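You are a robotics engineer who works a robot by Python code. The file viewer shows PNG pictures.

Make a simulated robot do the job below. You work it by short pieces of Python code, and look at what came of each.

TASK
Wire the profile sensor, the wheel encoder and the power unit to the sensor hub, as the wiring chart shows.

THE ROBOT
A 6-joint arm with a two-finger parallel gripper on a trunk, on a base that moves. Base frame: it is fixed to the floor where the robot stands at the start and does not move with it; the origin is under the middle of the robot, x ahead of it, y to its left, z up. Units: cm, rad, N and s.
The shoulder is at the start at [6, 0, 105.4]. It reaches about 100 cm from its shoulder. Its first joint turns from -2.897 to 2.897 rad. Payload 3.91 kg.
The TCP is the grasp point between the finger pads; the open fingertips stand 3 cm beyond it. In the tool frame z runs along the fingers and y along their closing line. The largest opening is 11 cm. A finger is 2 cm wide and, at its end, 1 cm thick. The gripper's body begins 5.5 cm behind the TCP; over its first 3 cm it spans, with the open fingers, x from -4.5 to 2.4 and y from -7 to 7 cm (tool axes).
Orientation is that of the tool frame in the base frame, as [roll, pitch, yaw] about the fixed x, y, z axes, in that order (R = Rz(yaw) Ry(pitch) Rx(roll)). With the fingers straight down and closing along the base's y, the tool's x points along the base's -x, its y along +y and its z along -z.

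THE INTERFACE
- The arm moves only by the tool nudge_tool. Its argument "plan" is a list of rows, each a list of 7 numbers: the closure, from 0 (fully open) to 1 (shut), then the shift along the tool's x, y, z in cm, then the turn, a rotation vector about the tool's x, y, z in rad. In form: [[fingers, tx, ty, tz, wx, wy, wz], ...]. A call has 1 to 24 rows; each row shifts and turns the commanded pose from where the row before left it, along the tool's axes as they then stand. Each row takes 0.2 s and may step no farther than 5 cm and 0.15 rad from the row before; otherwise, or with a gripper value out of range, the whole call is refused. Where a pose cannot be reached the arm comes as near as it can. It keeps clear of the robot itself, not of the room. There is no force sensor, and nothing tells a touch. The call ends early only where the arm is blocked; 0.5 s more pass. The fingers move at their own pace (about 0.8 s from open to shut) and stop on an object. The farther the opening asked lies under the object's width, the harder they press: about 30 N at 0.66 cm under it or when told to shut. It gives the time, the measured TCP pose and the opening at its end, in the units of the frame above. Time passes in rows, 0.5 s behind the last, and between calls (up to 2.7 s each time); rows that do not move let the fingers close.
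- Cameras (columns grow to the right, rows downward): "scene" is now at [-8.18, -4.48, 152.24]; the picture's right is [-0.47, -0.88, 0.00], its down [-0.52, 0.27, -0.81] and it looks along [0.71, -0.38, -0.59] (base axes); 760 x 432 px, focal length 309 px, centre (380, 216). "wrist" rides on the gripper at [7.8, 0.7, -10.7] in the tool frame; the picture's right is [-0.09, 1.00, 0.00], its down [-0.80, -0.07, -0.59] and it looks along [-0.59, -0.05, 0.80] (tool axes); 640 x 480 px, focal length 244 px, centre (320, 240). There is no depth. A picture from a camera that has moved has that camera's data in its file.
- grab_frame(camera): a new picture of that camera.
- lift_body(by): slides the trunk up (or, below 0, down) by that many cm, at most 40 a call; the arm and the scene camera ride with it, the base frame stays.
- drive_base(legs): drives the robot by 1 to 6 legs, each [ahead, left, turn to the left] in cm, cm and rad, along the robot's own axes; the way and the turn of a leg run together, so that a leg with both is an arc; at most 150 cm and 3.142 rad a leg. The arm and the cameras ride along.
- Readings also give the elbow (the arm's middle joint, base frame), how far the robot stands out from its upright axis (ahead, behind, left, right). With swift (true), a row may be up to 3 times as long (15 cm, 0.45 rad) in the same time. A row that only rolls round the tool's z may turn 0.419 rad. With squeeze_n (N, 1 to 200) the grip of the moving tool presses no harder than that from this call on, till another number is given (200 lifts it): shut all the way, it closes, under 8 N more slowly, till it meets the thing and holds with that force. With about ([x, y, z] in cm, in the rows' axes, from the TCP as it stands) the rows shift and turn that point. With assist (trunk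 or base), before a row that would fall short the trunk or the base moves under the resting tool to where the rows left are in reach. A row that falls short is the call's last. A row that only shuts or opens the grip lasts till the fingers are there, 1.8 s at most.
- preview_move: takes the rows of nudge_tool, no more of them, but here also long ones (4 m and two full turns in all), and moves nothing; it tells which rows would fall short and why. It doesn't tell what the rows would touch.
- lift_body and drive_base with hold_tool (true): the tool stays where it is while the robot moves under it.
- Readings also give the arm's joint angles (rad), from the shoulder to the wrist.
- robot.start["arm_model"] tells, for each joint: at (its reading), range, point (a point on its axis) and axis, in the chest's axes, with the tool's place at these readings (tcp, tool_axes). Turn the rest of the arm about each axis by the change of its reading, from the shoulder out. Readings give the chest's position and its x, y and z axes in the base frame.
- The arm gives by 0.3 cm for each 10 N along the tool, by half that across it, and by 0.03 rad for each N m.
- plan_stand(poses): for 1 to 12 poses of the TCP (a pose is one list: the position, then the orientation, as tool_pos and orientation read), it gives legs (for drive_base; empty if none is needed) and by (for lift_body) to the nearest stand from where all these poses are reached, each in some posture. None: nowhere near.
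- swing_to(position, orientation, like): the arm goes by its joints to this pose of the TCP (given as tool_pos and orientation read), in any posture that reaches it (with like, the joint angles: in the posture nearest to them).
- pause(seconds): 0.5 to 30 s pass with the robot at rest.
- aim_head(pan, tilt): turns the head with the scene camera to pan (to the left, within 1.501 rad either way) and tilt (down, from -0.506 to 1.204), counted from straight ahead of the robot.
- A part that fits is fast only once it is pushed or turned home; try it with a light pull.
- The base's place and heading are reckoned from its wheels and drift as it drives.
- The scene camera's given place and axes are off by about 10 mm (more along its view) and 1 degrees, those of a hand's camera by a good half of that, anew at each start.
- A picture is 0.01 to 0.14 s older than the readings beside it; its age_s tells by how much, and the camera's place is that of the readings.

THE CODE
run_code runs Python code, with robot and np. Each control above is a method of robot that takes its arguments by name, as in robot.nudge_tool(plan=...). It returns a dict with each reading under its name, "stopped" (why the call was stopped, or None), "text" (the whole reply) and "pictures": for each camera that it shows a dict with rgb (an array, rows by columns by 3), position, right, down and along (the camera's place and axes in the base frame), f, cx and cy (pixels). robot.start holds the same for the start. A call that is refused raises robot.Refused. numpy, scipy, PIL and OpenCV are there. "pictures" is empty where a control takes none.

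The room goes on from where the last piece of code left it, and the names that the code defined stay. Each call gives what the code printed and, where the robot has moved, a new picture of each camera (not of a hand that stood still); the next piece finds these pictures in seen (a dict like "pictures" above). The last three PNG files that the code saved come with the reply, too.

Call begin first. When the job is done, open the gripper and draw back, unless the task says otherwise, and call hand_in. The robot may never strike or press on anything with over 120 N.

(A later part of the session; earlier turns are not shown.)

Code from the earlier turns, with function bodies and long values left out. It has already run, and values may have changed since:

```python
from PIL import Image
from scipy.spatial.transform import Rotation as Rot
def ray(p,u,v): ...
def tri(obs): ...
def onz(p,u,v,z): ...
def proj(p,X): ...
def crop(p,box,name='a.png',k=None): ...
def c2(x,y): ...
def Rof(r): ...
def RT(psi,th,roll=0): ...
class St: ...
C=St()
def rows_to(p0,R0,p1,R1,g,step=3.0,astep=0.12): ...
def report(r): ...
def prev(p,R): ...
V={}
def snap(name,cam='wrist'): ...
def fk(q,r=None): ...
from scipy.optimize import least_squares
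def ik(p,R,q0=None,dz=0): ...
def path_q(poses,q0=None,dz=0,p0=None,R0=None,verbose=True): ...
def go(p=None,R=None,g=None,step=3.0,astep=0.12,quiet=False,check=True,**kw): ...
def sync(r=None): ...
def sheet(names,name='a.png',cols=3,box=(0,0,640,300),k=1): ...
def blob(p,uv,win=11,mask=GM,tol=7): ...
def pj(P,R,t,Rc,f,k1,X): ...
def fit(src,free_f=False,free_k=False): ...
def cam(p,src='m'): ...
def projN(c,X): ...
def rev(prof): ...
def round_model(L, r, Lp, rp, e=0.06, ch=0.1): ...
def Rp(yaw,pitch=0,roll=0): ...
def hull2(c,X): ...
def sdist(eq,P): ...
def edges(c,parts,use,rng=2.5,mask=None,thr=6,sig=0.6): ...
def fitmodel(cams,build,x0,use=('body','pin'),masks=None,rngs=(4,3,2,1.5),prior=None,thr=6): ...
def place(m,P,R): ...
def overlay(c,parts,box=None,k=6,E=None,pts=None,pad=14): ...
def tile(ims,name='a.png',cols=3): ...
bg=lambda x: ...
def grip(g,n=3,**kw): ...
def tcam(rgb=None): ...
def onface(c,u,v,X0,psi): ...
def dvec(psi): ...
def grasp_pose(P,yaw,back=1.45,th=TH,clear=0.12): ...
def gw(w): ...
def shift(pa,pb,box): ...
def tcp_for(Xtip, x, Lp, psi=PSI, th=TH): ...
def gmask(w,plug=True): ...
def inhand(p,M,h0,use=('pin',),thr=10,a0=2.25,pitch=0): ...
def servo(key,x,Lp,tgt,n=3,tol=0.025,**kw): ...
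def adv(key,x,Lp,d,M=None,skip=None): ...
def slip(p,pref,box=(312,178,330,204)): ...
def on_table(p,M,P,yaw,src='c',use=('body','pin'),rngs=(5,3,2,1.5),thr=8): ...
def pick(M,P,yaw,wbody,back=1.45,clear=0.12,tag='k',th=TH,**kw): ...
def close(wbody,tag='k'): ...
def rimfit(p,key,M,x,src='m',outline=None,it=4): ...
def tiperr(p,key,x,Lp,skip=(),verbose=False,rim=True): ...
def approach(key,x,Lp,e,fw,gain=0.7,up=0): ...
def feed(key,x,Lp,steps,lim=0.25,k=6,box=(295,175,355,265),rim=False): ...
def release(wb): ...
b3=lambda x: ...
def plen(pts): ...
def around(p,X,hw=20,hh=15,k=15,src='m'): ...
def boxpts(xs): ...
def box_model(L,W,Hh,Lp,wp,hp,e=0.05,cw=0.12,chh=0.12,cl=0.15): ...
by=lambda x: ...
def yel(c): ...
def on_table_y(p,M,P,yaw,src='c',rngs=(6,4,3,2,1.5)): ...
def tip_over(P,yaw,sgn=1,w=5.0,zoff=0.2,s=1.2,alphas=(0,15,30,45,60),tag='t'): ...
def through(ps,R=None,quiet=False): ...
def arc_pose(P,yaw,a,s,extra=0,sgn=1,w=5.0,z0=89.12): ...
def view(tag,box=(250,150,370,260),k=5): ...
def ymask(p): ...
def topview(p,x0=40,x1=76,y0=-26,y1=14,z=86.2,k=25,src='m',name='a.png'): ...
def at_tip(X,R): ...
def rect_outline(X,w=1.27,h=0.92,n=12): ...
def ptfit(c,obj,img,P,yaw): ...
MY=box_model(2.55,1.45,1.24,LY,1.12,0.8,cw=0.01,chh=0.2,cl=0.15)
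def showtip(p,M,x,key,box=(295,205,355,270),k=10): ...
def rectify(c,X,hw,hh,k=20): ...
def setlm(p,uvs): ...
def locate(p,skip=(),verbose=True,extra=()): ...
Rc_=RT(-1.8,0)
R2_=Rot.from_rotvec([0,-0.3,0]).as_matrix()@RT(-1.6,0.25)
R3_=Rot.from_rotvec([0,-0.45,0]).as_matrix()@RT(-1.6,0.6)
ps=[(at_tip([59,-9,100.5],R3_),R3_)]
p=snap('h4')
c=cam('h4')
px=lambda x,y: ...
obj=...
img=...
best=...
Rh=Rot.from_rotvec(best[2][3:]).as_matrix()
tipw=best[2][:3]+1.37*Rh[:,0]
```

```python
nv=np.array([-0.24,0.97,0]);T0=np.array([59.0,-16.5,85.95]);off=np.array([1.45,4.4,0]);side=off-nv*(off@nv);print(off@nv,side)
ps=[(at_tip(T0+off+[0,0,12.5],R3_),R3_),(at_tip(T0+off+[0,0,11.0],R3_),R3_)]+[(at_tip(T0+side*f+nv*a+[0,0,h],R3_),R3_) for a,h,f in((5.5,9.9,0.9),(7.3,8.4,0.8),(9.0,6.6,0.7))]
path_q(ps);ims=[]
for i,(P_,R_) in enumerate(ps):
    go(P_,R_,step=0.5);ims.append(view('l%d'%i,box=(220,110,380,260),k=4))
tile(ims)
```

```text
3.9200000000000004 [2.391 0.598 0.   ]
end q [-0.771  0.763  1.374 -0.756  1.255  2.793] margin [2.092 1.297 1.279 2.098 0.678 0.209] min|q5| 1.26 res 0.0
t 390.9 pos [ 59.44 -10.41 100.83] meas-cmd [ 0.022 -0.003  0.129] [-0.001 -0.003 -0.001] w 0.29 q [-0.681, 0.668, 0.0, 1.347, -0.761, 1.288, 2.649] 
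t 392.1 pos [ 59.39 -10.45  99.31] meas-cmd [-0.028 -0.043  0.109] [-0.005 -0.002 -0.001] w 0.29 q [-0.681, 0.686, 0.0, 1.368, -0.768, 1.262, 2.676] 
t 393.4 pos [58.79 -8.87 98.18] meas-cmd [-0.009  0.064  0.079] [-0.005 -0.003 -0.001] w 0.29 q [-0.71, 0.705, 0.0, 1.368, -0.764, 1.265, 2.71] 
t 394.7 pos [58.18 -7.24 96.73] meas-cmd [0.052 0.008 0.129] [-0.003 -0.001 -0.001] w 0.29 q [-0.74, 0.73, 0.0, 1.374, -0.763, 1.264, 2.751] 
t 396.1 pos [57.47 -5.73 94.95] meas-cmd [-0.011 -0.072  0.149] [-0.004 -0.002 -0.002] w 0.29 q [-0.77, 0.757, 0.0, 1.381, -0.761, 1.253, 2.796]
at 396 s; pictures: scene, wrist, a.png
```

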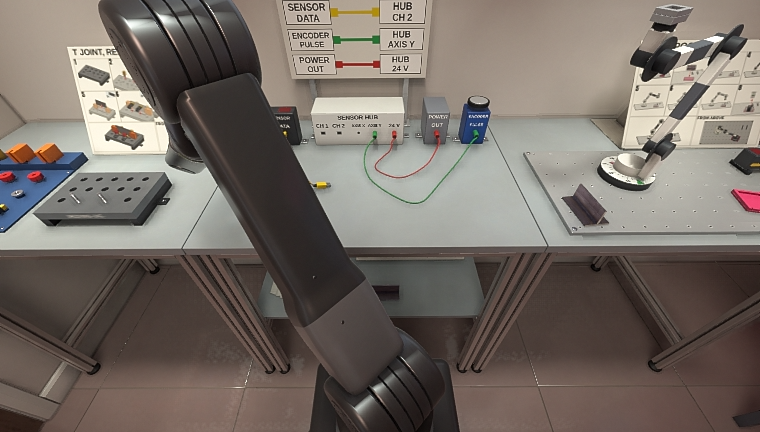

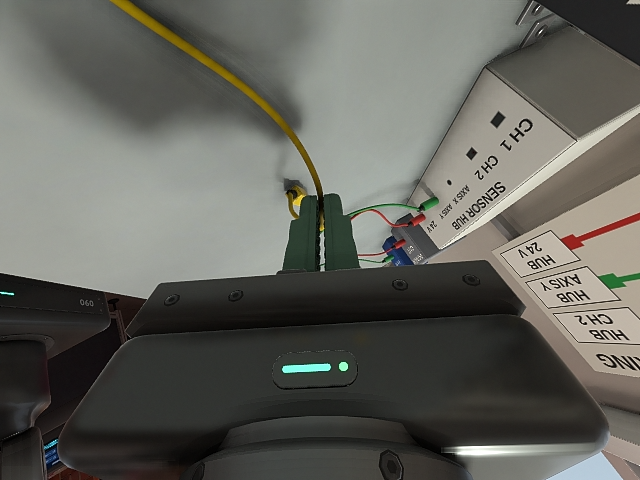

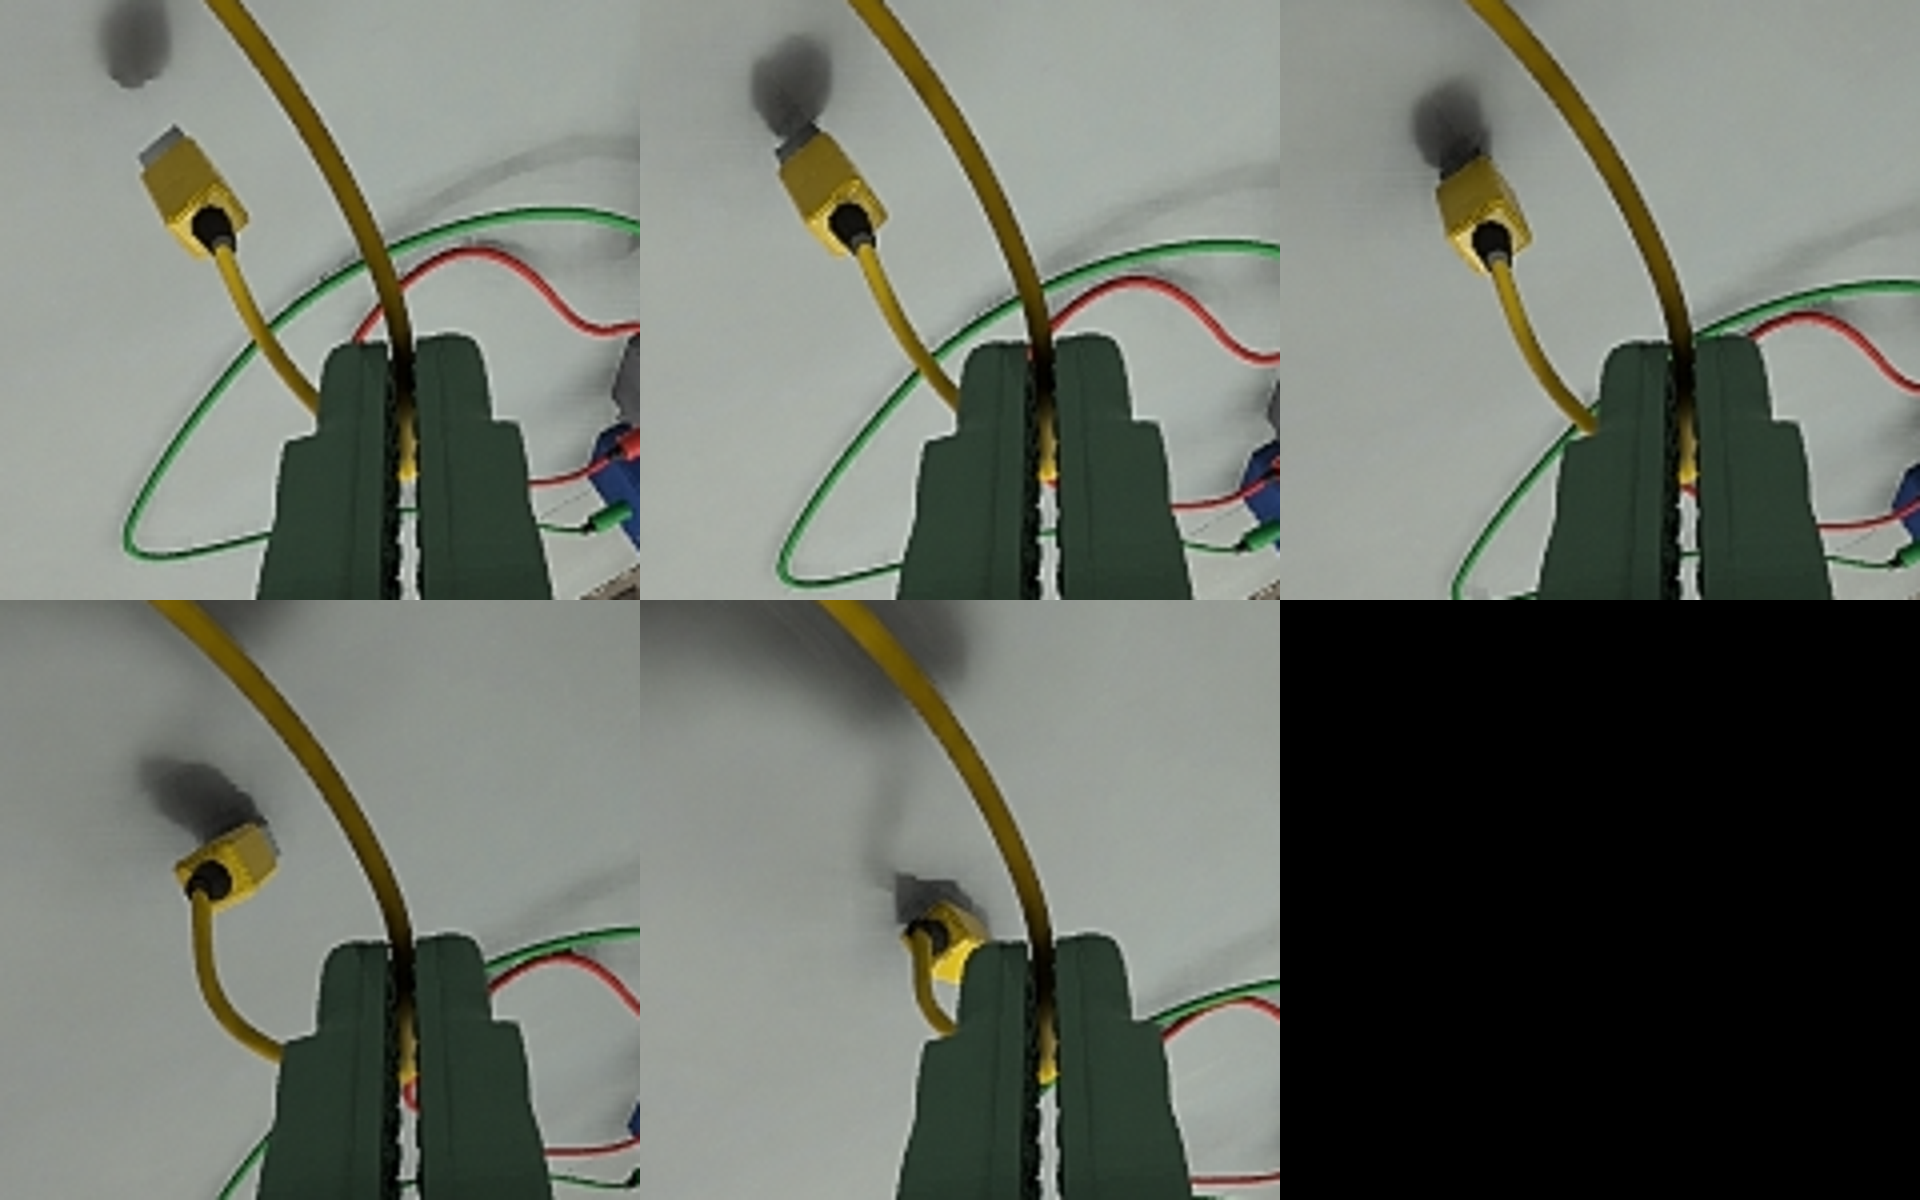

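```python
c=cam('l4');bt=onz(c,290,192,86.7);X0=C.p+3*C.R[:,2];print(bt,X0)
R4_=Rot.from_rotvec([0,-0.33,0]).as_matrix()@RT(-1.6,0.4);R5_=Rot.from_rotvec([0,-0.25,0]).as_matrix()@RT(-1.6,0.15)
X=bt+np.array([-0.5,7.6,0]);X[2]=87.2
ps=[(at_tip((X0+X)/2+[0,0.5,0.3],R4_),R4_),(at_tip(X,R5_),R5_)];path_q(ps);ims=[]
for i,(P_,R_) in enumerate(ps):
    go(P_,R_,step=0.5,astep=0.05);ims.append(view('m%d'%i,box=(240,120,420,280),k=3))
grip(gw(2.2),3);go(C.p+[0,0,6],step=1.2);ims.append(view('m3',box=(240,120,420,280),k=3));tile(ims,'b.png')
go([57.5,-15,95],RT(-1.3,0.2),g=gw(6),step=2);p=snap('yn3');crop(p,(250,90,390,230),'a.png',8)
```

```text
[ 57.583 -13.104  86.7  ] [58.514 -7.352 92.55 ]
end q [-0.671  0.699  1.442 -0.336  0.913  2.427] margin [2.105 1.314 1.211 2.195 0.824 0.285] min|q5| 0.91 res 0.0
t 397.6 pos [56.98 -4.64 92.8 ] meas-cmd [ 0.045  0.12  -0.   ] [-0.004 -0.003  0.001] w 0.29 q [-0.738, 0.731, 0.0, 1.386, -0.571, 1.119, 2.627] 
t 399.0 pos [56.42 -5.08 90.28] meas-cmd [ 0.058 -0.024  0.203] [-0.003  0.002 -0.001] w 0.29 q [-0.667, 0.698, 0.0, 1.438, -0.337, 0.92, 2.424] 
t 400.2 pos [56.41 -5.08 90.3 ] meas-cmd [ 0.048 -0.024  0.223] [-0.005  0.002 -0.001] w 2.21 q [-0.667, 0.698, 0.0, 1.436, -0.337, 0.922, 2.424] 
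t 401.6 pos [56.22 -5.19 96.08] meas-cmd [-0.142 -0.134  0.003] [-0.003  0.002 -0.001] w 2.21 q [-0.67, 0.621, 0.0, 1.368, -0.305, 1.059, 2.37] 
t 403.3 pos [ 57.67 -15.11  94.97] meas-cmd [ 0.17 -0.11 -0.03] [ 0.003 -0.001  0.005] w 6.03 q [-0.475, 0.648, 0.0, 1.33, -0.211, 1.197, 1.794] 
a.png (250, 90, 390, 230) x 8
at 403 s; pictures: scene, wrist, b.png, a.png
```

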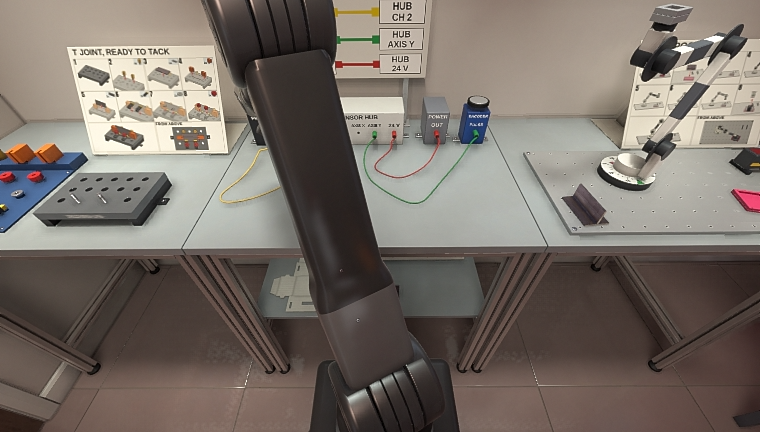

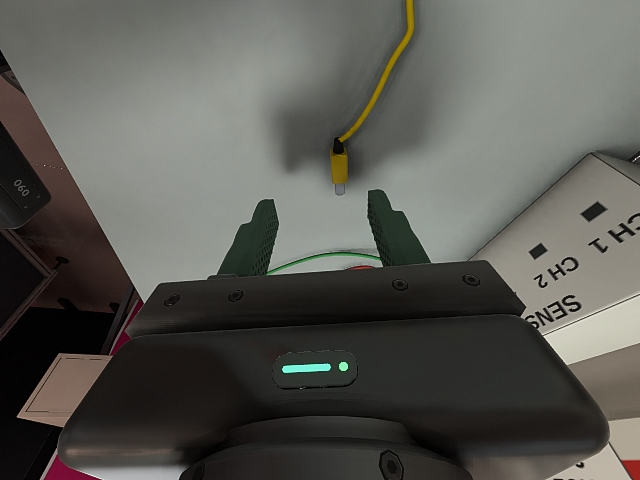

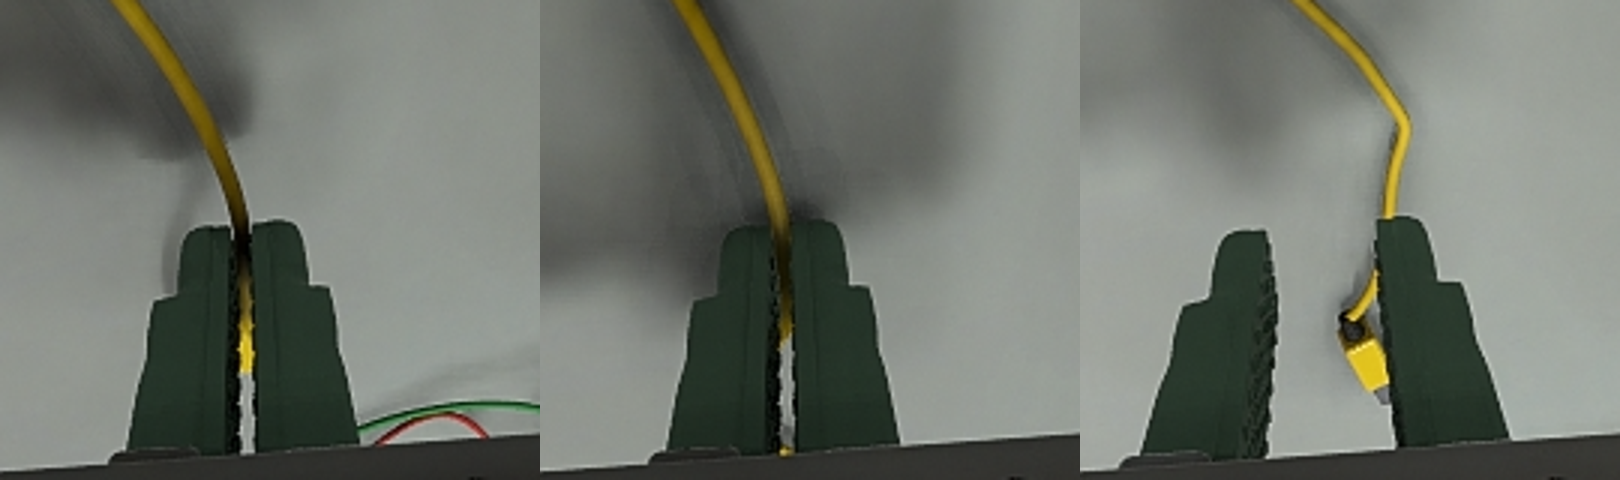

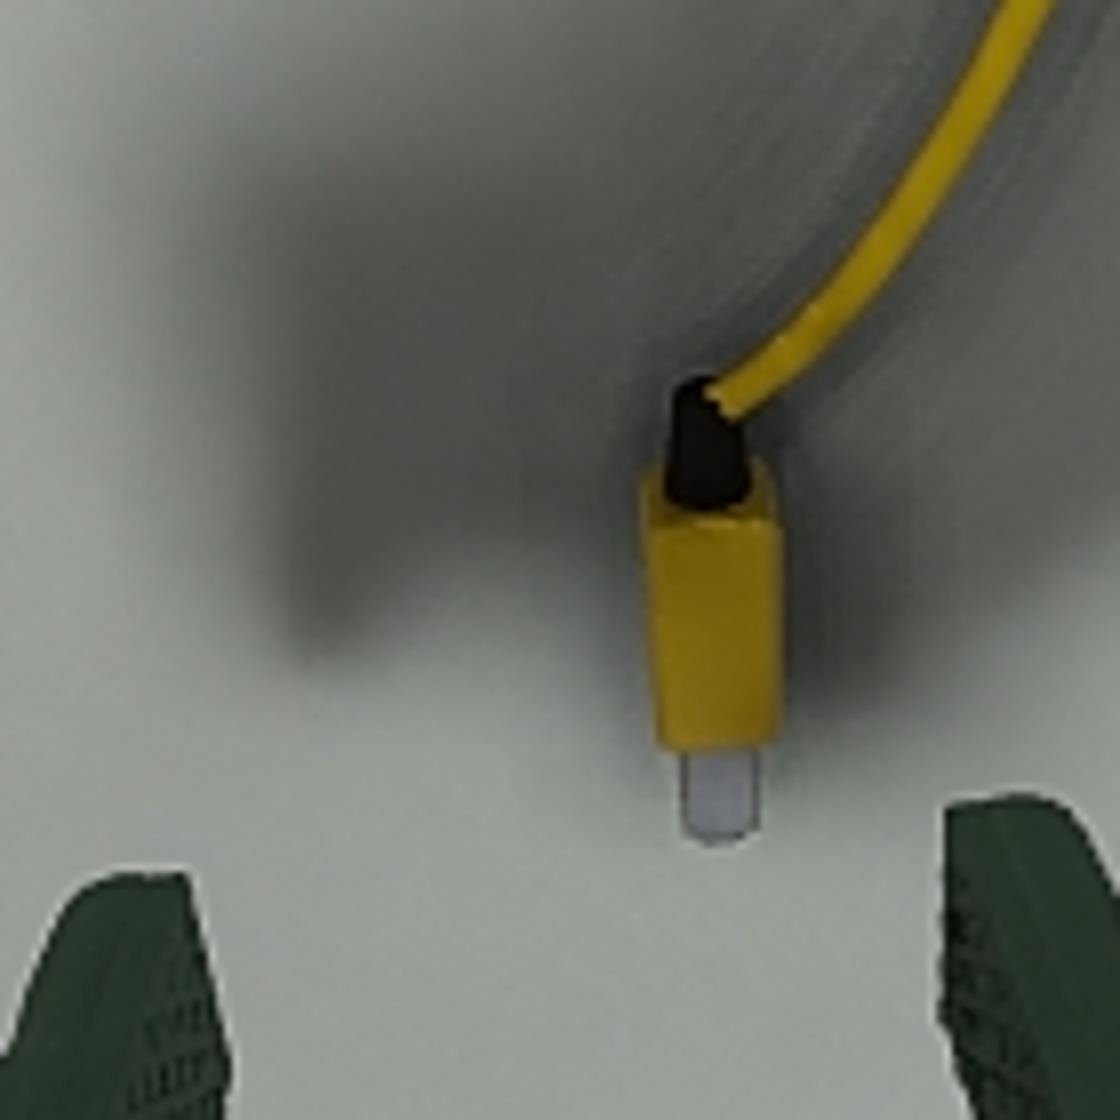

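```python
go([57,-6,99],RT(-1.5,0.0),g=gw(8),step=2);p=snap('ov5');topview(p,x0=46,x1=72,y0=-22,y1=14,k=32,name='a.png',src='c')
```

```text
t 404.7 pos [57.08 -6.24 98.97] meas-cmd [ 0.08 -0.24 -0.03] [-0.001 -0.001  0.006] w 7.99 q [-0.555, 0.649, 0.0, 1.157, 0.0, 1.335, 1.991]
at 405 s; pictures: scene, wrist, a.png
```

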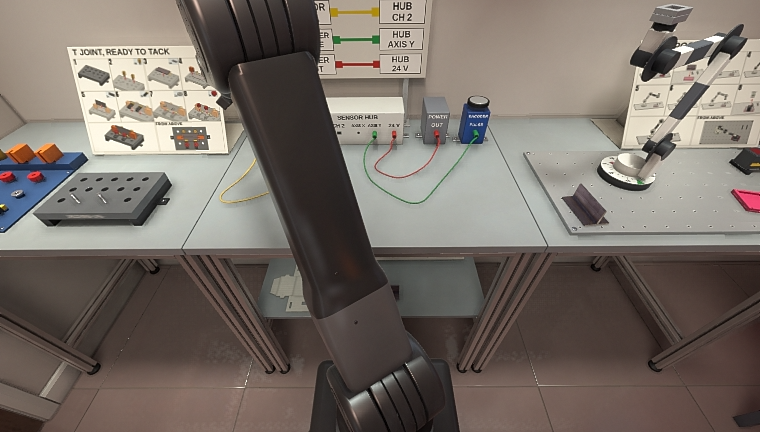

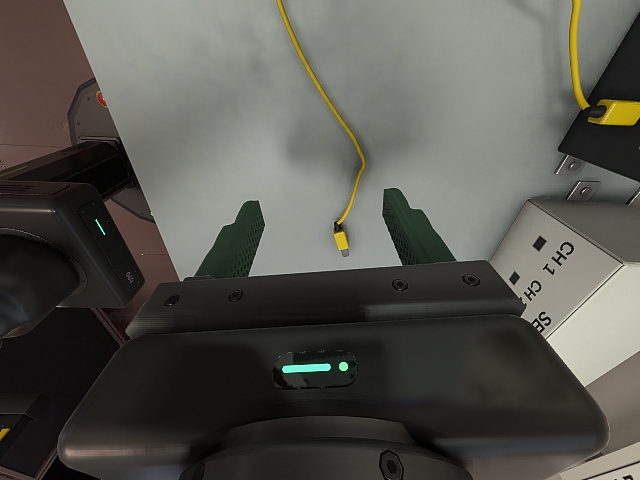

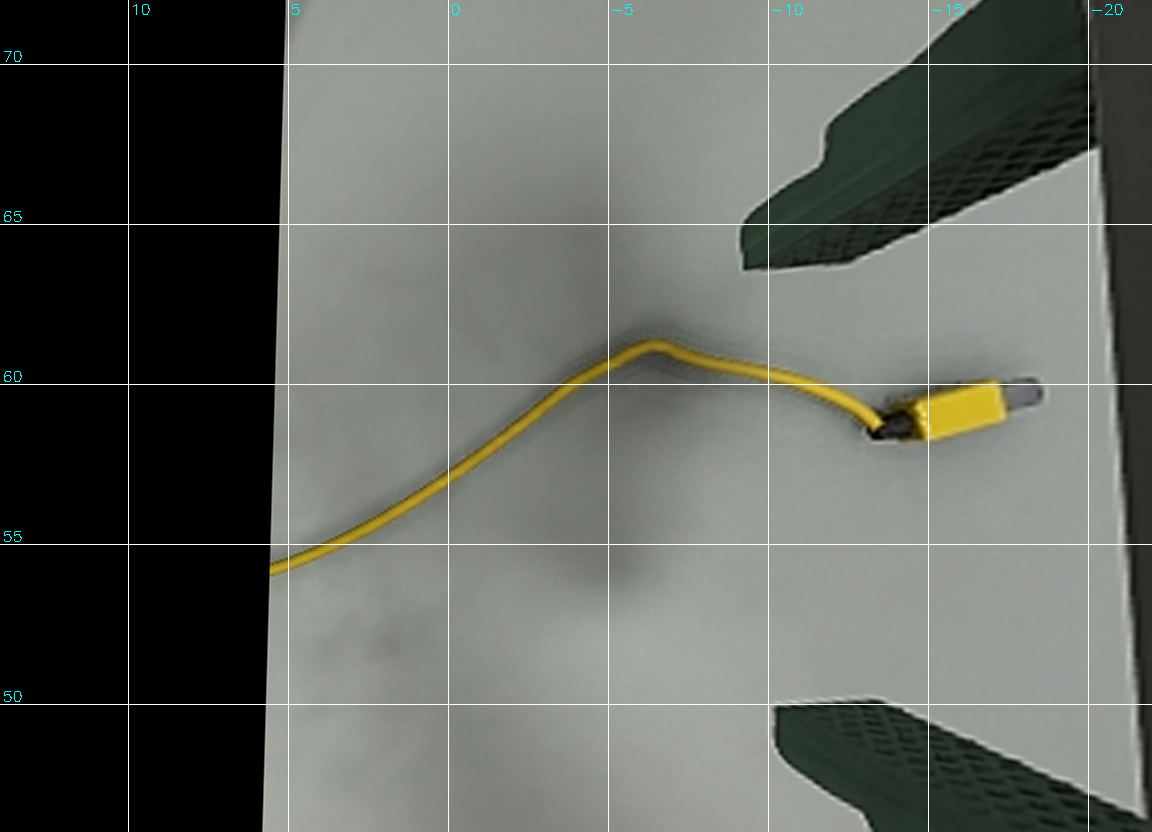

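```python
Rc_=RT(-0.93,0);q=np.array([59.15,-2.7,89.15])+0.08*Rc_[:,1]
go(q+[0,0,5],Rc_,g=gw(2.2),step=2,quiet=True);go(q+[0,0,1.2],Rc_,step=1.5,quiet=True);go(q,Rc_,step=0.4);ims=[view('ca',box=(260,130,380,270))]
grip(gw(0.8),2);grip(gw(0.15),4);ims.append(view('cb',box=(260,130,380,270)))
go(q+[0,-0.5,3],step=0.7);ims.append(view('cc',box=(260,130,380,270)));tile(ims,'b.png')
R2_=Rot.from_rotvec(-0.25*dvec(-0.93)*-1).as_matrix()@RT(-0.93,0.4);print(R2_[:,2])
ps=[([58,-7,98],Rc_),([57,-10,105],Rc_),(at_tip([57,-10,104],R2_),R2_)];path_q(ps)
for P_,R_ in ps:go(P_,R_,step=0.7,astep=0.05)
r=robot.pause(seconds=2);p=snap('h5');crop(p,(220,80,390,220),'a.png',9)
```

```text
t 408.3 pos [59.24 -2.79 89.23] meas-cmd [ 0.026 -0.138  0.08 ] [-0.003  0.     0.002] w 2.21 q [-0.588, 0.82, 0.0, 1.152, -0.002, 1.169, 1.461] 
t 409.2 pos [59.23 -2.8  89.23] meas-cmd [ 0.016 -0.148  0.08 ] [-0.004  0.002  0.002] w 0.83 q [-0.588, 0.82, 0.0, 1.152, -0.002, 1.171, 1.461] 
t 410.8 pos [59.22 -2.81 89.25] meas-cmd [ 0.006 -0.158  0.1  ] [-0.004  0.002  0.002] w 0.33 q [-0.588, 0.82, 0.0, 1.15, -0.002, 1.173, 1.461] 
t 412.2 pos [59.26 -3.14 92.29] meas-cmd [0.046 0.012 0.14 ] [-0.007  0.002  0.002] w 0.33 q [-0.583, 0.785, 0.0, 1.122, -0.002, 1.237, 1.454] 
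[ 0.415 -0.176 -0.892]
end q [-0.649  0.417  1.424 -0.445  1.074  1.742] margin [2.213 1.318 1.067 2.418 0.541 1.26 ] min|q5| 1.07 res 0.0
t 414.8 pos [58.11 -7.04 97.92] meas-cmd [ 0.11 -0.04 -0.08] [-0.004  0.002  0.002] w 0.33 q [-0.534, 0.67, 0.0, 1.145, -0.002, 1.328, 1.405] 
t 417.4 pos [ 56.89  -9.97 105.1 ] meas-cmd [-0.11  0.03  0.1 ] [-0.004  0.002  0.002] w 0.33 q [-0.496, 0.574, 0.0, 1.098, -0.002, 1.471, 1.367] 
t 420.0 pos [ 55.73  -9.39 106.81] meas-cmd [-0.024  0.082  0.133] [-0.002  0.002  0.002] w 0.33 q [-0.649, 0.417, 0.0, 1.417, -0.442, 1.08, 1.738] 
a.png (220, 80, 390, 220) x 9
at 422 s; pictures: scene, wrist, b.png, a.png
```

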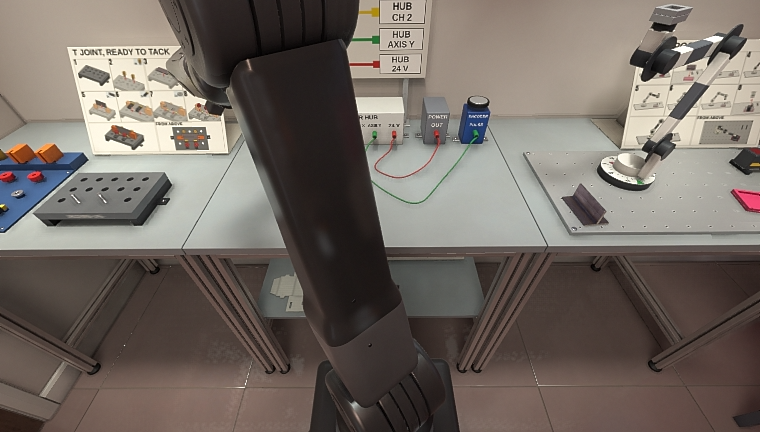

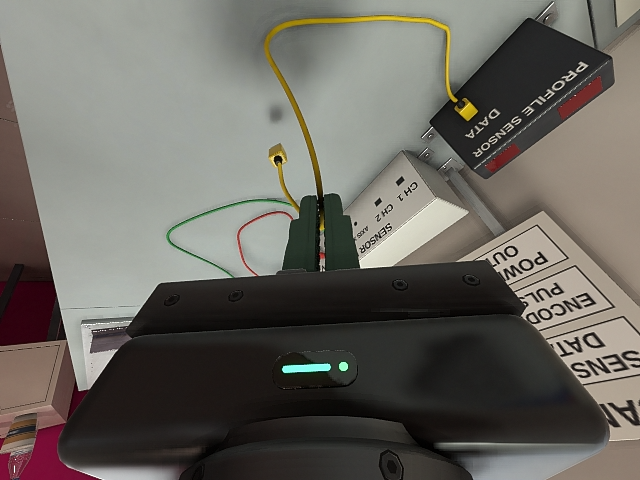

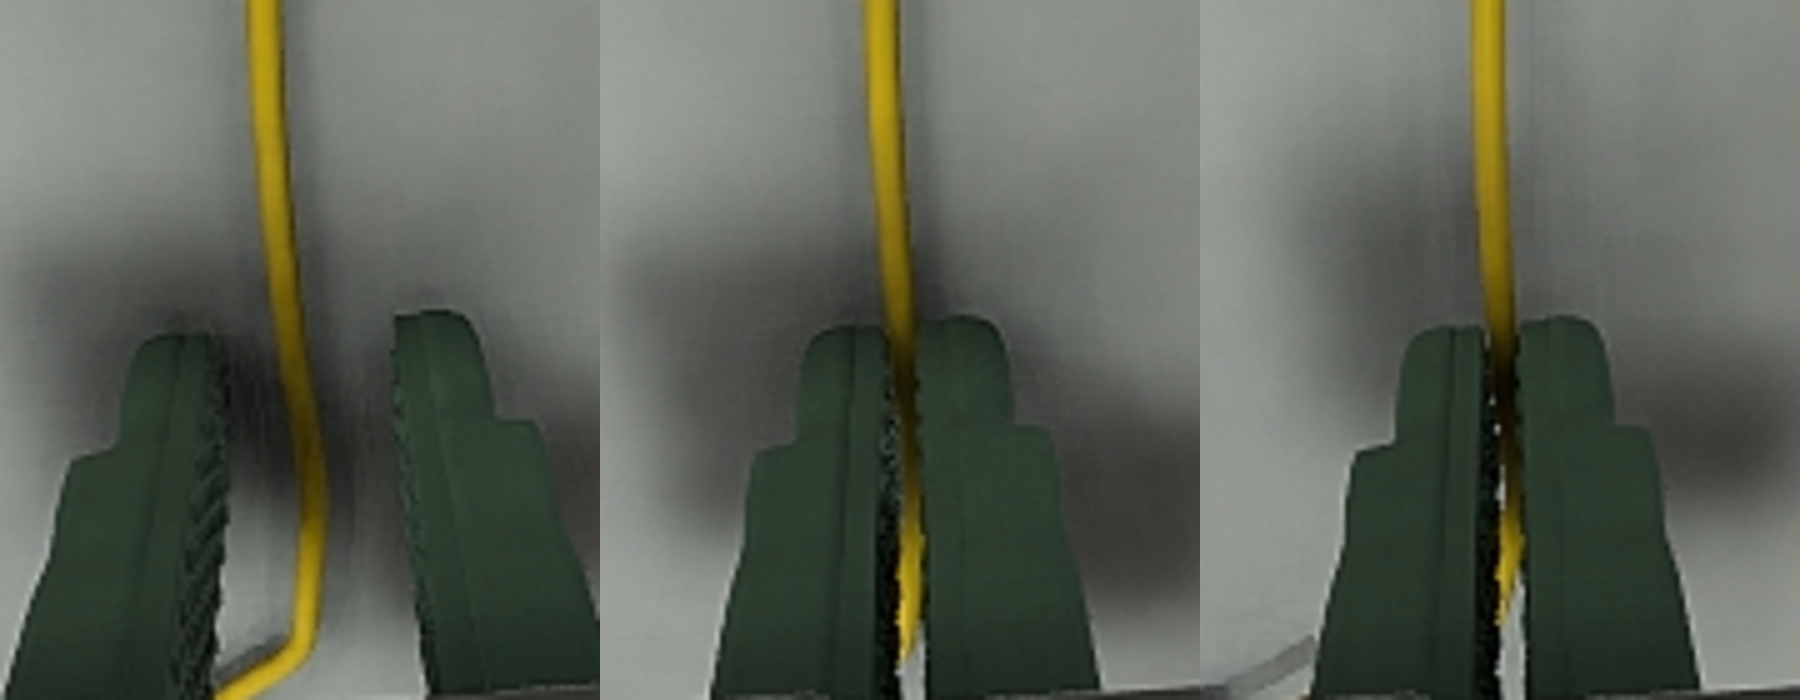

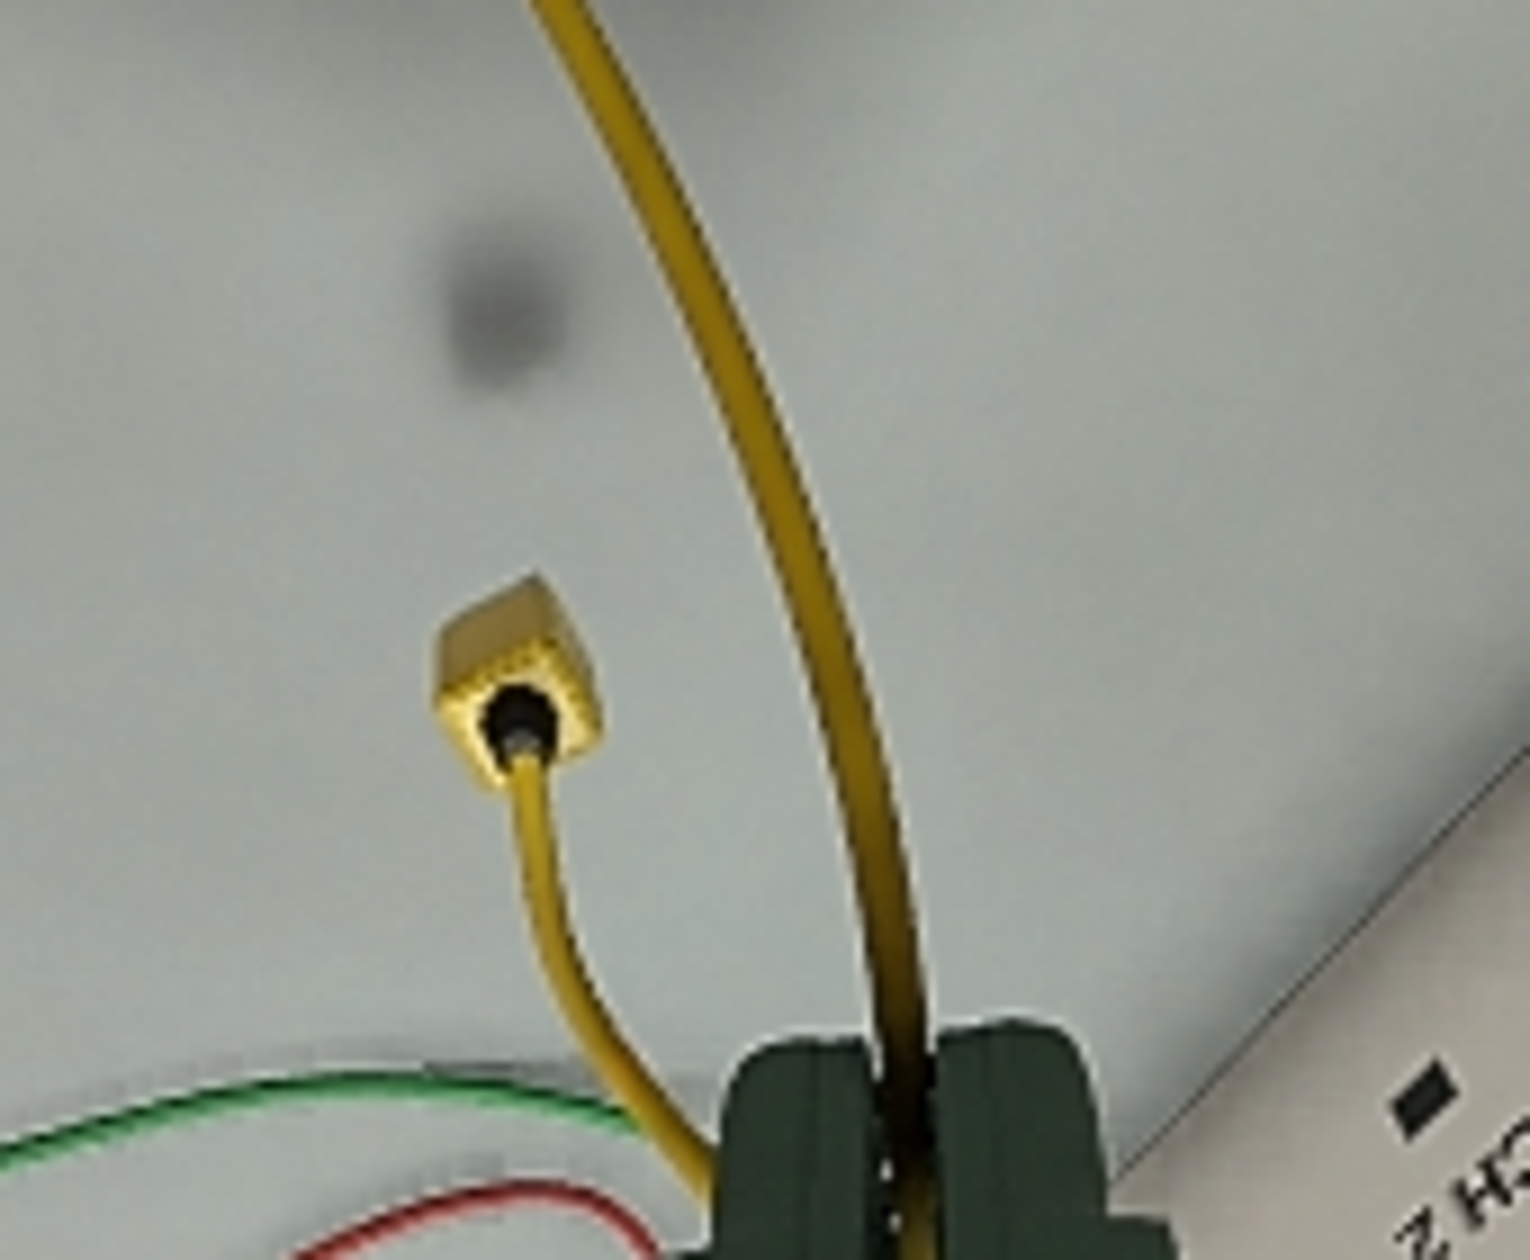

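```python
def hangfit(c,obj,img,p0):
    best=None
    for sz in(1,-1):
      for yw in np.arange(0,6.28,0.8):
        f=lambda x:(projN(c,(obj*[1,1,sz])@Rot.from_rotvec(x[3:]).as_matrix().T+x[:3])-img).ravel()
        so=least_squares(f,np.r_[p0,Rot.from_matrix(Rp(yw,1.4)).as_rotvec()])
        if best is None or so.cost<best[0]:best=(so.cost,sz,so.x)
    Rh=Rot.from_rotvec(best[2][3:]).as_matrix();tipw=best[2][:3]+1.37*Rh[:,0];print(round(best[0],2),'axis',Rh[:,0],'n',Rh[:,1],'tip',tipw);return Rh,tipw
px=lambda x,y:(220+x/9,80+y/9)
obj=np.array([[0,.6,.7],[0,.6,-.7],[-2.5,.6,.7],[-2.5,.6,-.7],[-2.5,-.6,.7],[-2.5,-.6,-.7],[-3.55,0,0]])
img=np.array([px(540,580),px(440,638),px(552,642),px(437,700),px(603,735),px(488,792),px(525,748)])
Rh,tipw=hangfit(cam('h5'),obj,img,[57,-14,90]);hangfit(cam('h5'),obj[:,[0,2,1]],img,[57,-14,90]);print(C.p+3*C.R[:,2])
```

```text
0.38 axis [ 0.276 -0.273 -0.922] n [-0.711  0.587 -0.387] tip [ 58.692 -15.061  90.163]
0.38 axis [ 0.276 -0.273 -0.922] n [ 0.646  0.763 -0.032] tip [ 58.692 -15.061  90.163]
[ 57. -10. 104.]
at 422 s; pictures: none, as the robot has not moved
```

```python
alt=obj.copy();alt[:,1]*=7/6;alt[:,2]*=6/7;hangfit(cam('h5'),alt,img,[57,-14,90])
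nv=np.array([-0.77,0.638,0]);T0=np.array([63.0,-16.5,85.95]);off=np.array([-1.7,5.06,0]);side=off-nv*(off@nv);print(off@nv,side)
ps=[(at_tip(T0+side*f+nv*a+[0,0,h],R2_),R2_) for a,h,f in((4.55,15.5,1),(4.7,13.8,0.9),(6.5,13.1,0.55),(8.5,12.2,0.25),(10.4,11.0,0.0),(12.2,9.2,0))]
path_q(ps);ims=[]
for i,(P_,R_) in enumerate(ps):
    go(P_,R_,step=0.5);ims.append(view('l%d'%i,box=(220,110,380,260),k=4))
tile(ims)
```

```text
7.49 axis [ 0.289 -0.289 -0.913] n [-0.701  0.585 -0.408] tip [ 58.843 -15.251  90.024]
4.53728 [1.794 2.165 0.   ]
end q [-0.708  0.462  1.651 -0.544  0.86   1.956] margin [2.155 1.54  1.002 2.318 0.964 1.046] min|q5| 0.86 res 0.0
t 426.9 pos [ 59.93 -10.88 104.23] meas-cmd [-0.114  0.024  0.103] [-0.001  0.004  0.001] w 0.33 q [-0.576, 0.51, 0.0, 1.361, -0.433, 1.018, 1.681] 
t 428.1 pos [ 59.58 -11.03 102.56] meas-cmd [-0.169 -0.005  0.133] [-0.001  0.003  0.002] w 0.33 q [-0.576, 0.515, 0.0, 1.405, -0.447, 0.974, 1.707] 
t 429.5 pos [ 57.6  -10.58 101.89] meas-cmd [-0.135  0.054  0.163] [-0.003 -0.001  0.002] w 0.33 q [-0.604, 0.49, 0.0, 1.47, -0.466, 0.949, 1.754] 
t 431.1 pos [ 55.5  -10.06 100.86] meas-cmd [-0.157 -0.052  0.033] [-0.001  0.     0.002] w 0.33 q [-0.637, 0.464, 0.0, 1.536, -0.485, 0.927, 1.812] 
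t 432.7 pos [53.73 -9.39 99.74] meas-cmd [-0.016 -0.053  0.113] [-0.001  0.     0.002] w 0.33 q [-0.668, 0.45, 0.0, 1.599, -0.51, 0.897, 1.874] 
t 434.2 pos [52.3  -8.22 97.99] meas-cmd [-0.06  -0.031  0.163] [ 0.001  0.002 -0.001] w 0.33 q [-0.705, 0.461, 0.0, 1.646, -0.538, 0.866, 1.946]
at 434 s; pictures: scene, wrist, a.png
```

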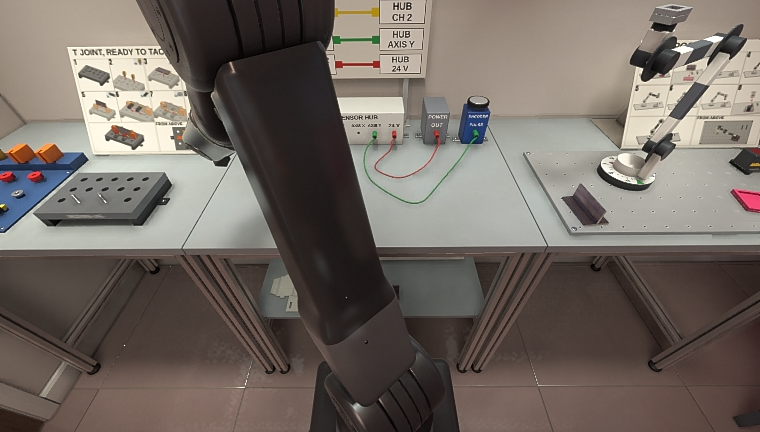

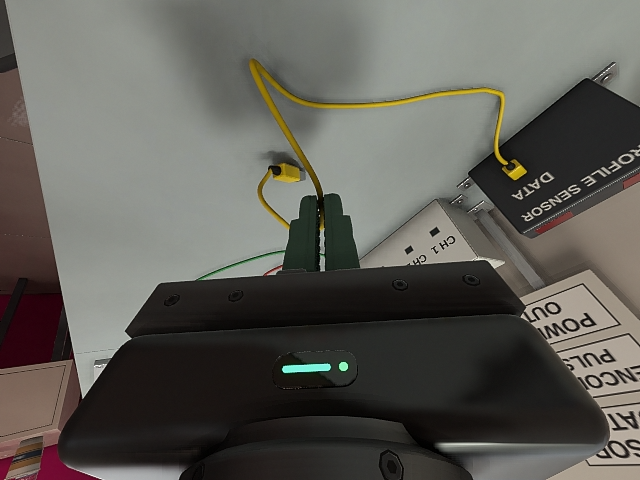

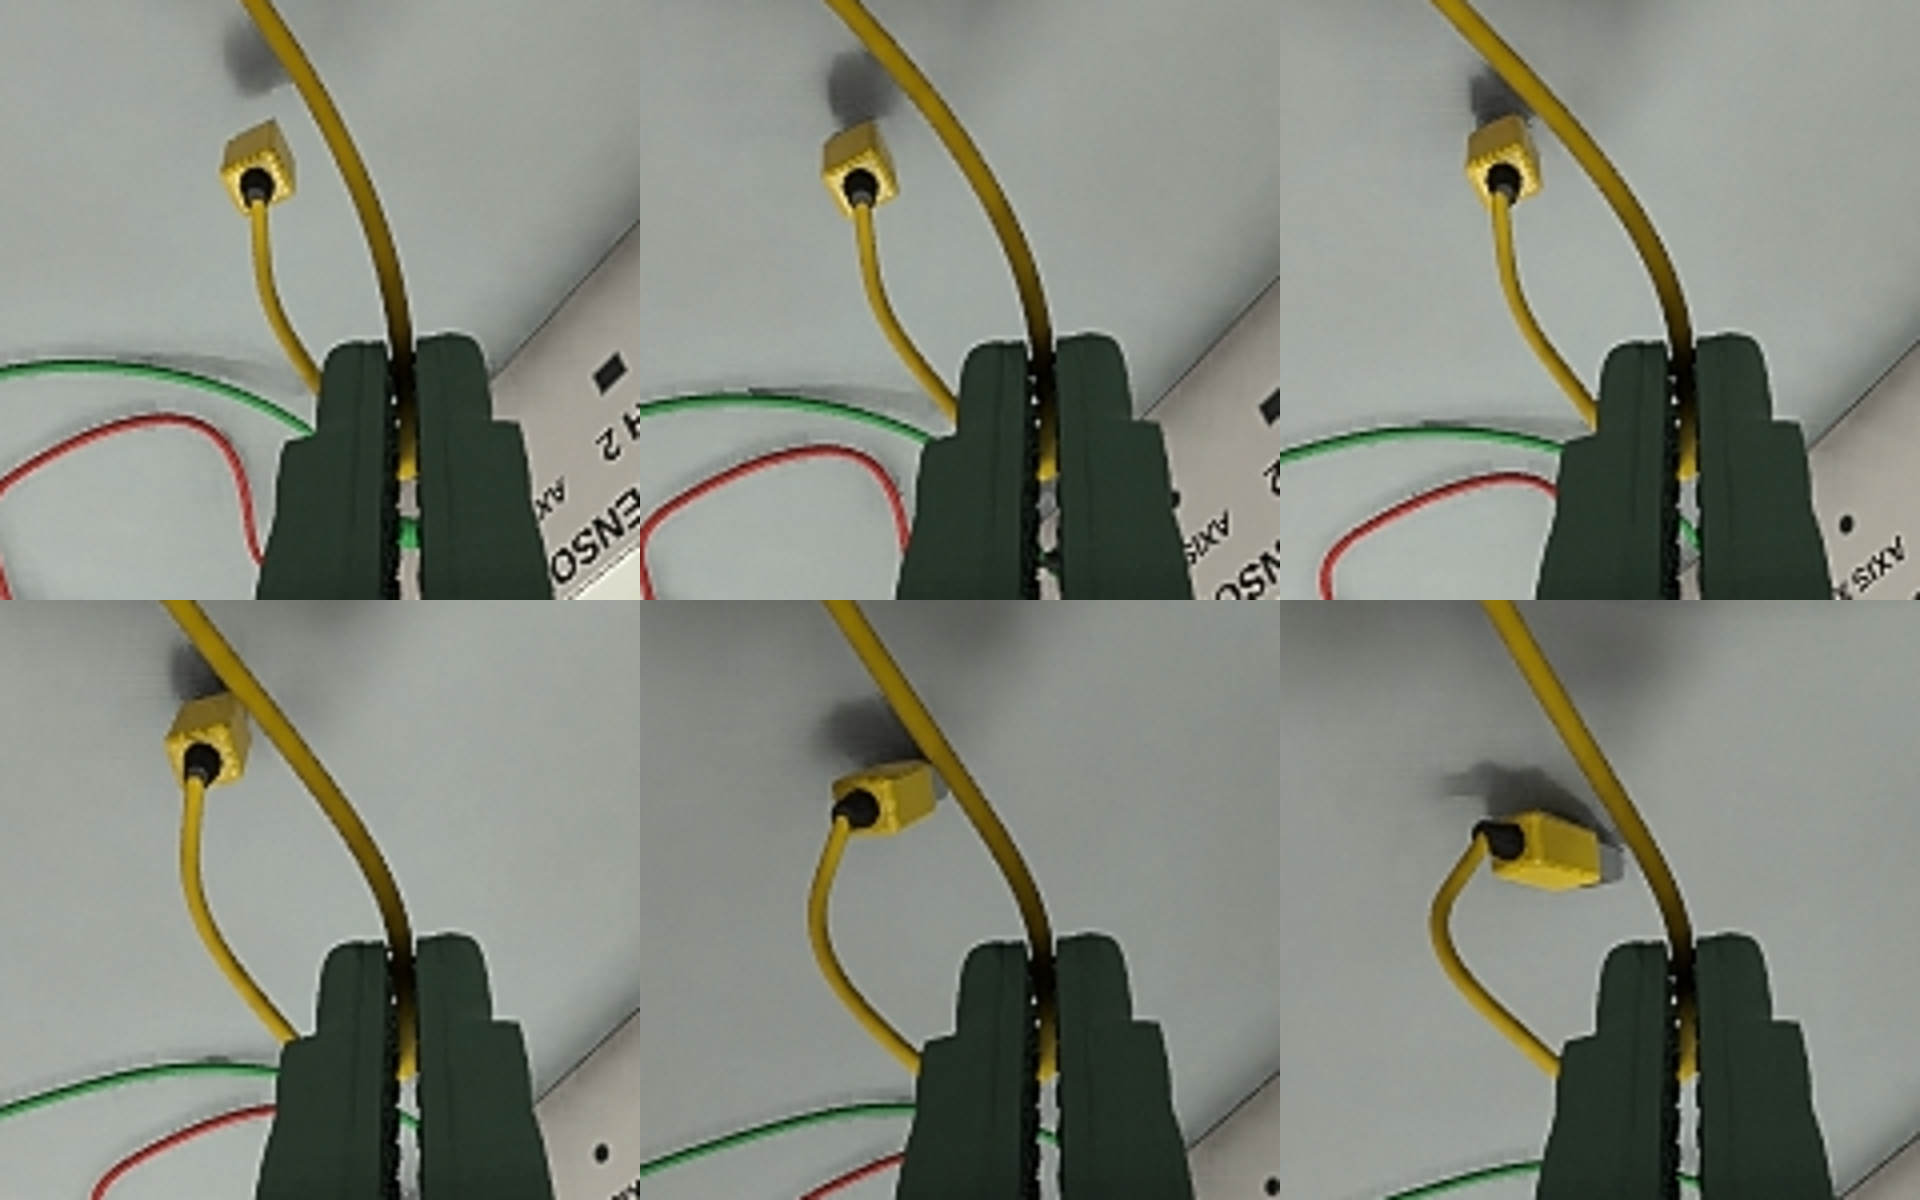

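```python
print(C.p,C.g); print(C.R)
snap('m0')
```

```text
[52.36  -8.189 97.827] 0.9863636363636363
[[-0.473  0.777  0.415]
 [ 0.796  0.579 -0.176]
 [-0.377  0.247 -0.892]]
at 435 s; pictures: none, as the robot has not moved
```

```python
p=V['m0'];Image.fromarray(p['rgb']).resize((1280,960),Image.BICUBIC).save('a.png')
s=snap('m0s','scene');Image.fromarray(s['rgb']).resize((1520,864),Image.BICUBIC).save('b.png')
print(MY)
```

```text
{'body': array([[ 0.   , -0.675, -0.57 ],
       [ 0.   , -0.675,  0.57 ],
       [ 0.   ,  0.675, -0.57 ],
       [ 0.   ,  0.675,  0.57 ],
       [-0.05 , -0.725, -0.57 ],
       [-0.05 , -0.725,  0.57 ],
       [-0.05 ,  0.725, -0.57 ],
       [-0.05 ,  0.725,  0.57 ],
       [-0.05 , -0.675, -0.62 ],
       [-0.05 , -0.675,  0.62 ],
       [-0.05 ,  0.675, -0.62 ],
       [-0.05 ,  0.675,  0.62 ],
       [-2.5  , -0.725, -0.57 ],
       [-2.5  , -0.725,  0.57 ],
       [-2.5  ,  0.725, -0.57 ],
       [-2.5  ,  0.725,  0.57 ],
       [-2.5  , -0.675, -0.62 ],
       [-2.5  , -0.675,  0.62 ],
       [-2.5  ,  0.675, -0.62 ],
       [-2.5  ,  0.675,  0.62 ],
       [-2.55 , -0.675, -0.57 ],
       [-2.55 , -0.675,  0.57 ],
       [-2.55 ,  0.675, -0.57 ],
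       [-2.55 ,  0.675,  0.57 ]]), 'pin': array([[ 0.  , -0.56, -0.4 ],
       [ 0.  , -0.56,  0.4 ],
       [ 0.  ,  0.56, -0.4 ],
       [ 0.  ,  0.56,  0.4 ],
       [ 1.22, -0.56, -0.4 ],
       [ 1.22, -0.56,  0.4 ],
       [ 1.22,  0.56, -0.4 ],
       [ 1.22,  0.56,  0.4 ],
       [ 1.37, -0.55, -0.2 ],
       [ 1.37, -0.55,  0.2 ],
       [ 1.37,  0.55, -0.2 ],
       [ 1.37,  0.55,  0.2 ]]), 'boot': array([[-2.55 ,  0.45 ,  0.   ],
       [-2.55 ,  0.446,  0.059],
       [-2.55 ,  0.435,  0.116],
       [-2.55 ,  0.416,  0.172],
       [-2.55 ,  0.39 ,  0.225],
       [-2.55 ,  0.357,  0.274],
       [-2.55 ,  0.318,  0.318],
       [-2.55 ,  0.274,  0.357],
       [-2.55 ,  0.225,  0.39 ],
       [-2.55 ,  0.172,  0.416],
       [-2.55 ,  0.116,  0.435],
       [-2.55 ,  0.059,  0.446],
       [-2.55 ,  0.   ,  0.45 ],
       [-2.55 , -0.059,  0.446],
       [-2.55 , -0.116,  0.435],
       [-2.55 , -0.172,  0.416],
       [-2.55 , -0.225,  0.39 ],
       [-2.55 , -0.274,  0.357],
       [-2.55 , -0.318,  0.318],
       [-2.55 , -0.357,  0.274],
       [-2.55 , -0.39 ,  0.225],
       [-2.55 , -0.416,  0.172],
       [-2.55 , -0.435,  0.116],
       [-2.55 , -0.446,  0.059],
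       [-2.55 , -0.45 ,  0.   ],
       [-2.55 , -0.446, -0.059],
       [-2.55 , -0.435, -0.116],
       [-2.55 , -0.416, -0.172],
       [-2.55 , -0.39 , -0.225],
       [-2.55 , -0.357, -0.274],
       [-2.55 , -0.318, -0.318],
       [-2.55 , -0.274, -0.357],
       [-2.55 , -0.225, -0.39 ],
       [-2.55 , -0.172, -0.416],
       [-2.55 , -0.116, -0.435],
       [-2.55 , -0.059, -0.446],
       [-2.55 , -0.   , -0.45 ],
       [-2.55 ,  0.059, -0.446],
       [-2.55 ,  0.116, -0.435],
       [-2.55 ,  0.172, -0.416],
       [-2.55 ,  0.225, -0.39 ],
       [-2.55 ,  0.274, -0.357],
       [-2.55 ,  0.318, -0.318],
       [-2.55 ,  0.357, -0.274],
       [-2.55 ,  0.39 , -0.225],
       [-2.55 ,  0.416, -0.172],
       [-2.55 ,  0.435, -0.116],
       [-2.55 ,  0.446, -0.059],
       [-3.55 ,  0.27 ,  0.   ],
       [-3.55 ,  0.268,  0.035],
       [-3.55 ,  0.261,  0.07 ],
       [-3.55 ,  0.249,  0.103],
       [-3.55 ,  0.234,  0.135],
       [-3.55 ,  0.214,  0.164],
       [-3.55 ,  0.191,  0.191],
       [-3.55 ,  0.164,  0.214],
       [-3.55 ,  0.135,  0.234],
       [-3.55 ,  0.103,  0.249],
       [-3.55 ,  0.07 ,  0.261],
       [-3.55 ,  0.035,  0.268],
       [-3.55 ,  0.   ,  0.27 ],
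       [-3.55 , -0.035,  0.268],
       [-3.55 , -0.07 ,  0.261],
       [-3.55 , -0.103,  0.249],
       [-3.55 , -0.135,  0.234],
       [-3.55 , -0.164,  0.214],
       [-3.55 , -0.191,  0.191],
       [-3.55 , -0.214,  0.164],
       [-3.55 , -0.234,  0.135],
       [-3.55 , -0.249,  0.103],
       [-3.55 , -0.261,  0.07 ],
       [-3.55 , -0.268,  0.035],
       [-3.55 , -0.27 ,  0.   ],
       [-3.55 , -0.268, -0.035],
       [-3.55 , -0.261, -0.07 ],
       [-3.55 , -0.249, -0.103],
       [-3.55 , -0.234, -0.135],
       [-3.55 , -0.214, -0.164],
       [-3.55 , -0.191, -0.191],
       [-3.55 , -0.164, -0.214],
       [-3.55 , -0.135, -0.234],
       [-3.55 , -0.103, -0.249],
       [-3.55 , -0.07 , -0.261],
       [-3.55 , -0.035, -0.268],
       [-3.55 , -0.   , -0.27 ],
       [-3.55 ,  0.035, -0.268],
       [-3.55 ,  0.07 , -0.261],
       [-3.55 ,  0.103, -0.249],
       [-3.55 ,  0.135, -0.234],
       [-3.55 ,  0.164, -0.214],
       [-3.55 ,  0.191, -0.191],
       [-3.55 ,  0.214, -0.164],
       [-3.55 ,  0.234, -0.135],
       [-3.55 ,  0.249, -0.103],
       [-3.55 ,  0.261, -0.07 ],
       [-3.55 ,  0.268, -0.035]])}
at 435 s; pictures: a.png, b.png
```

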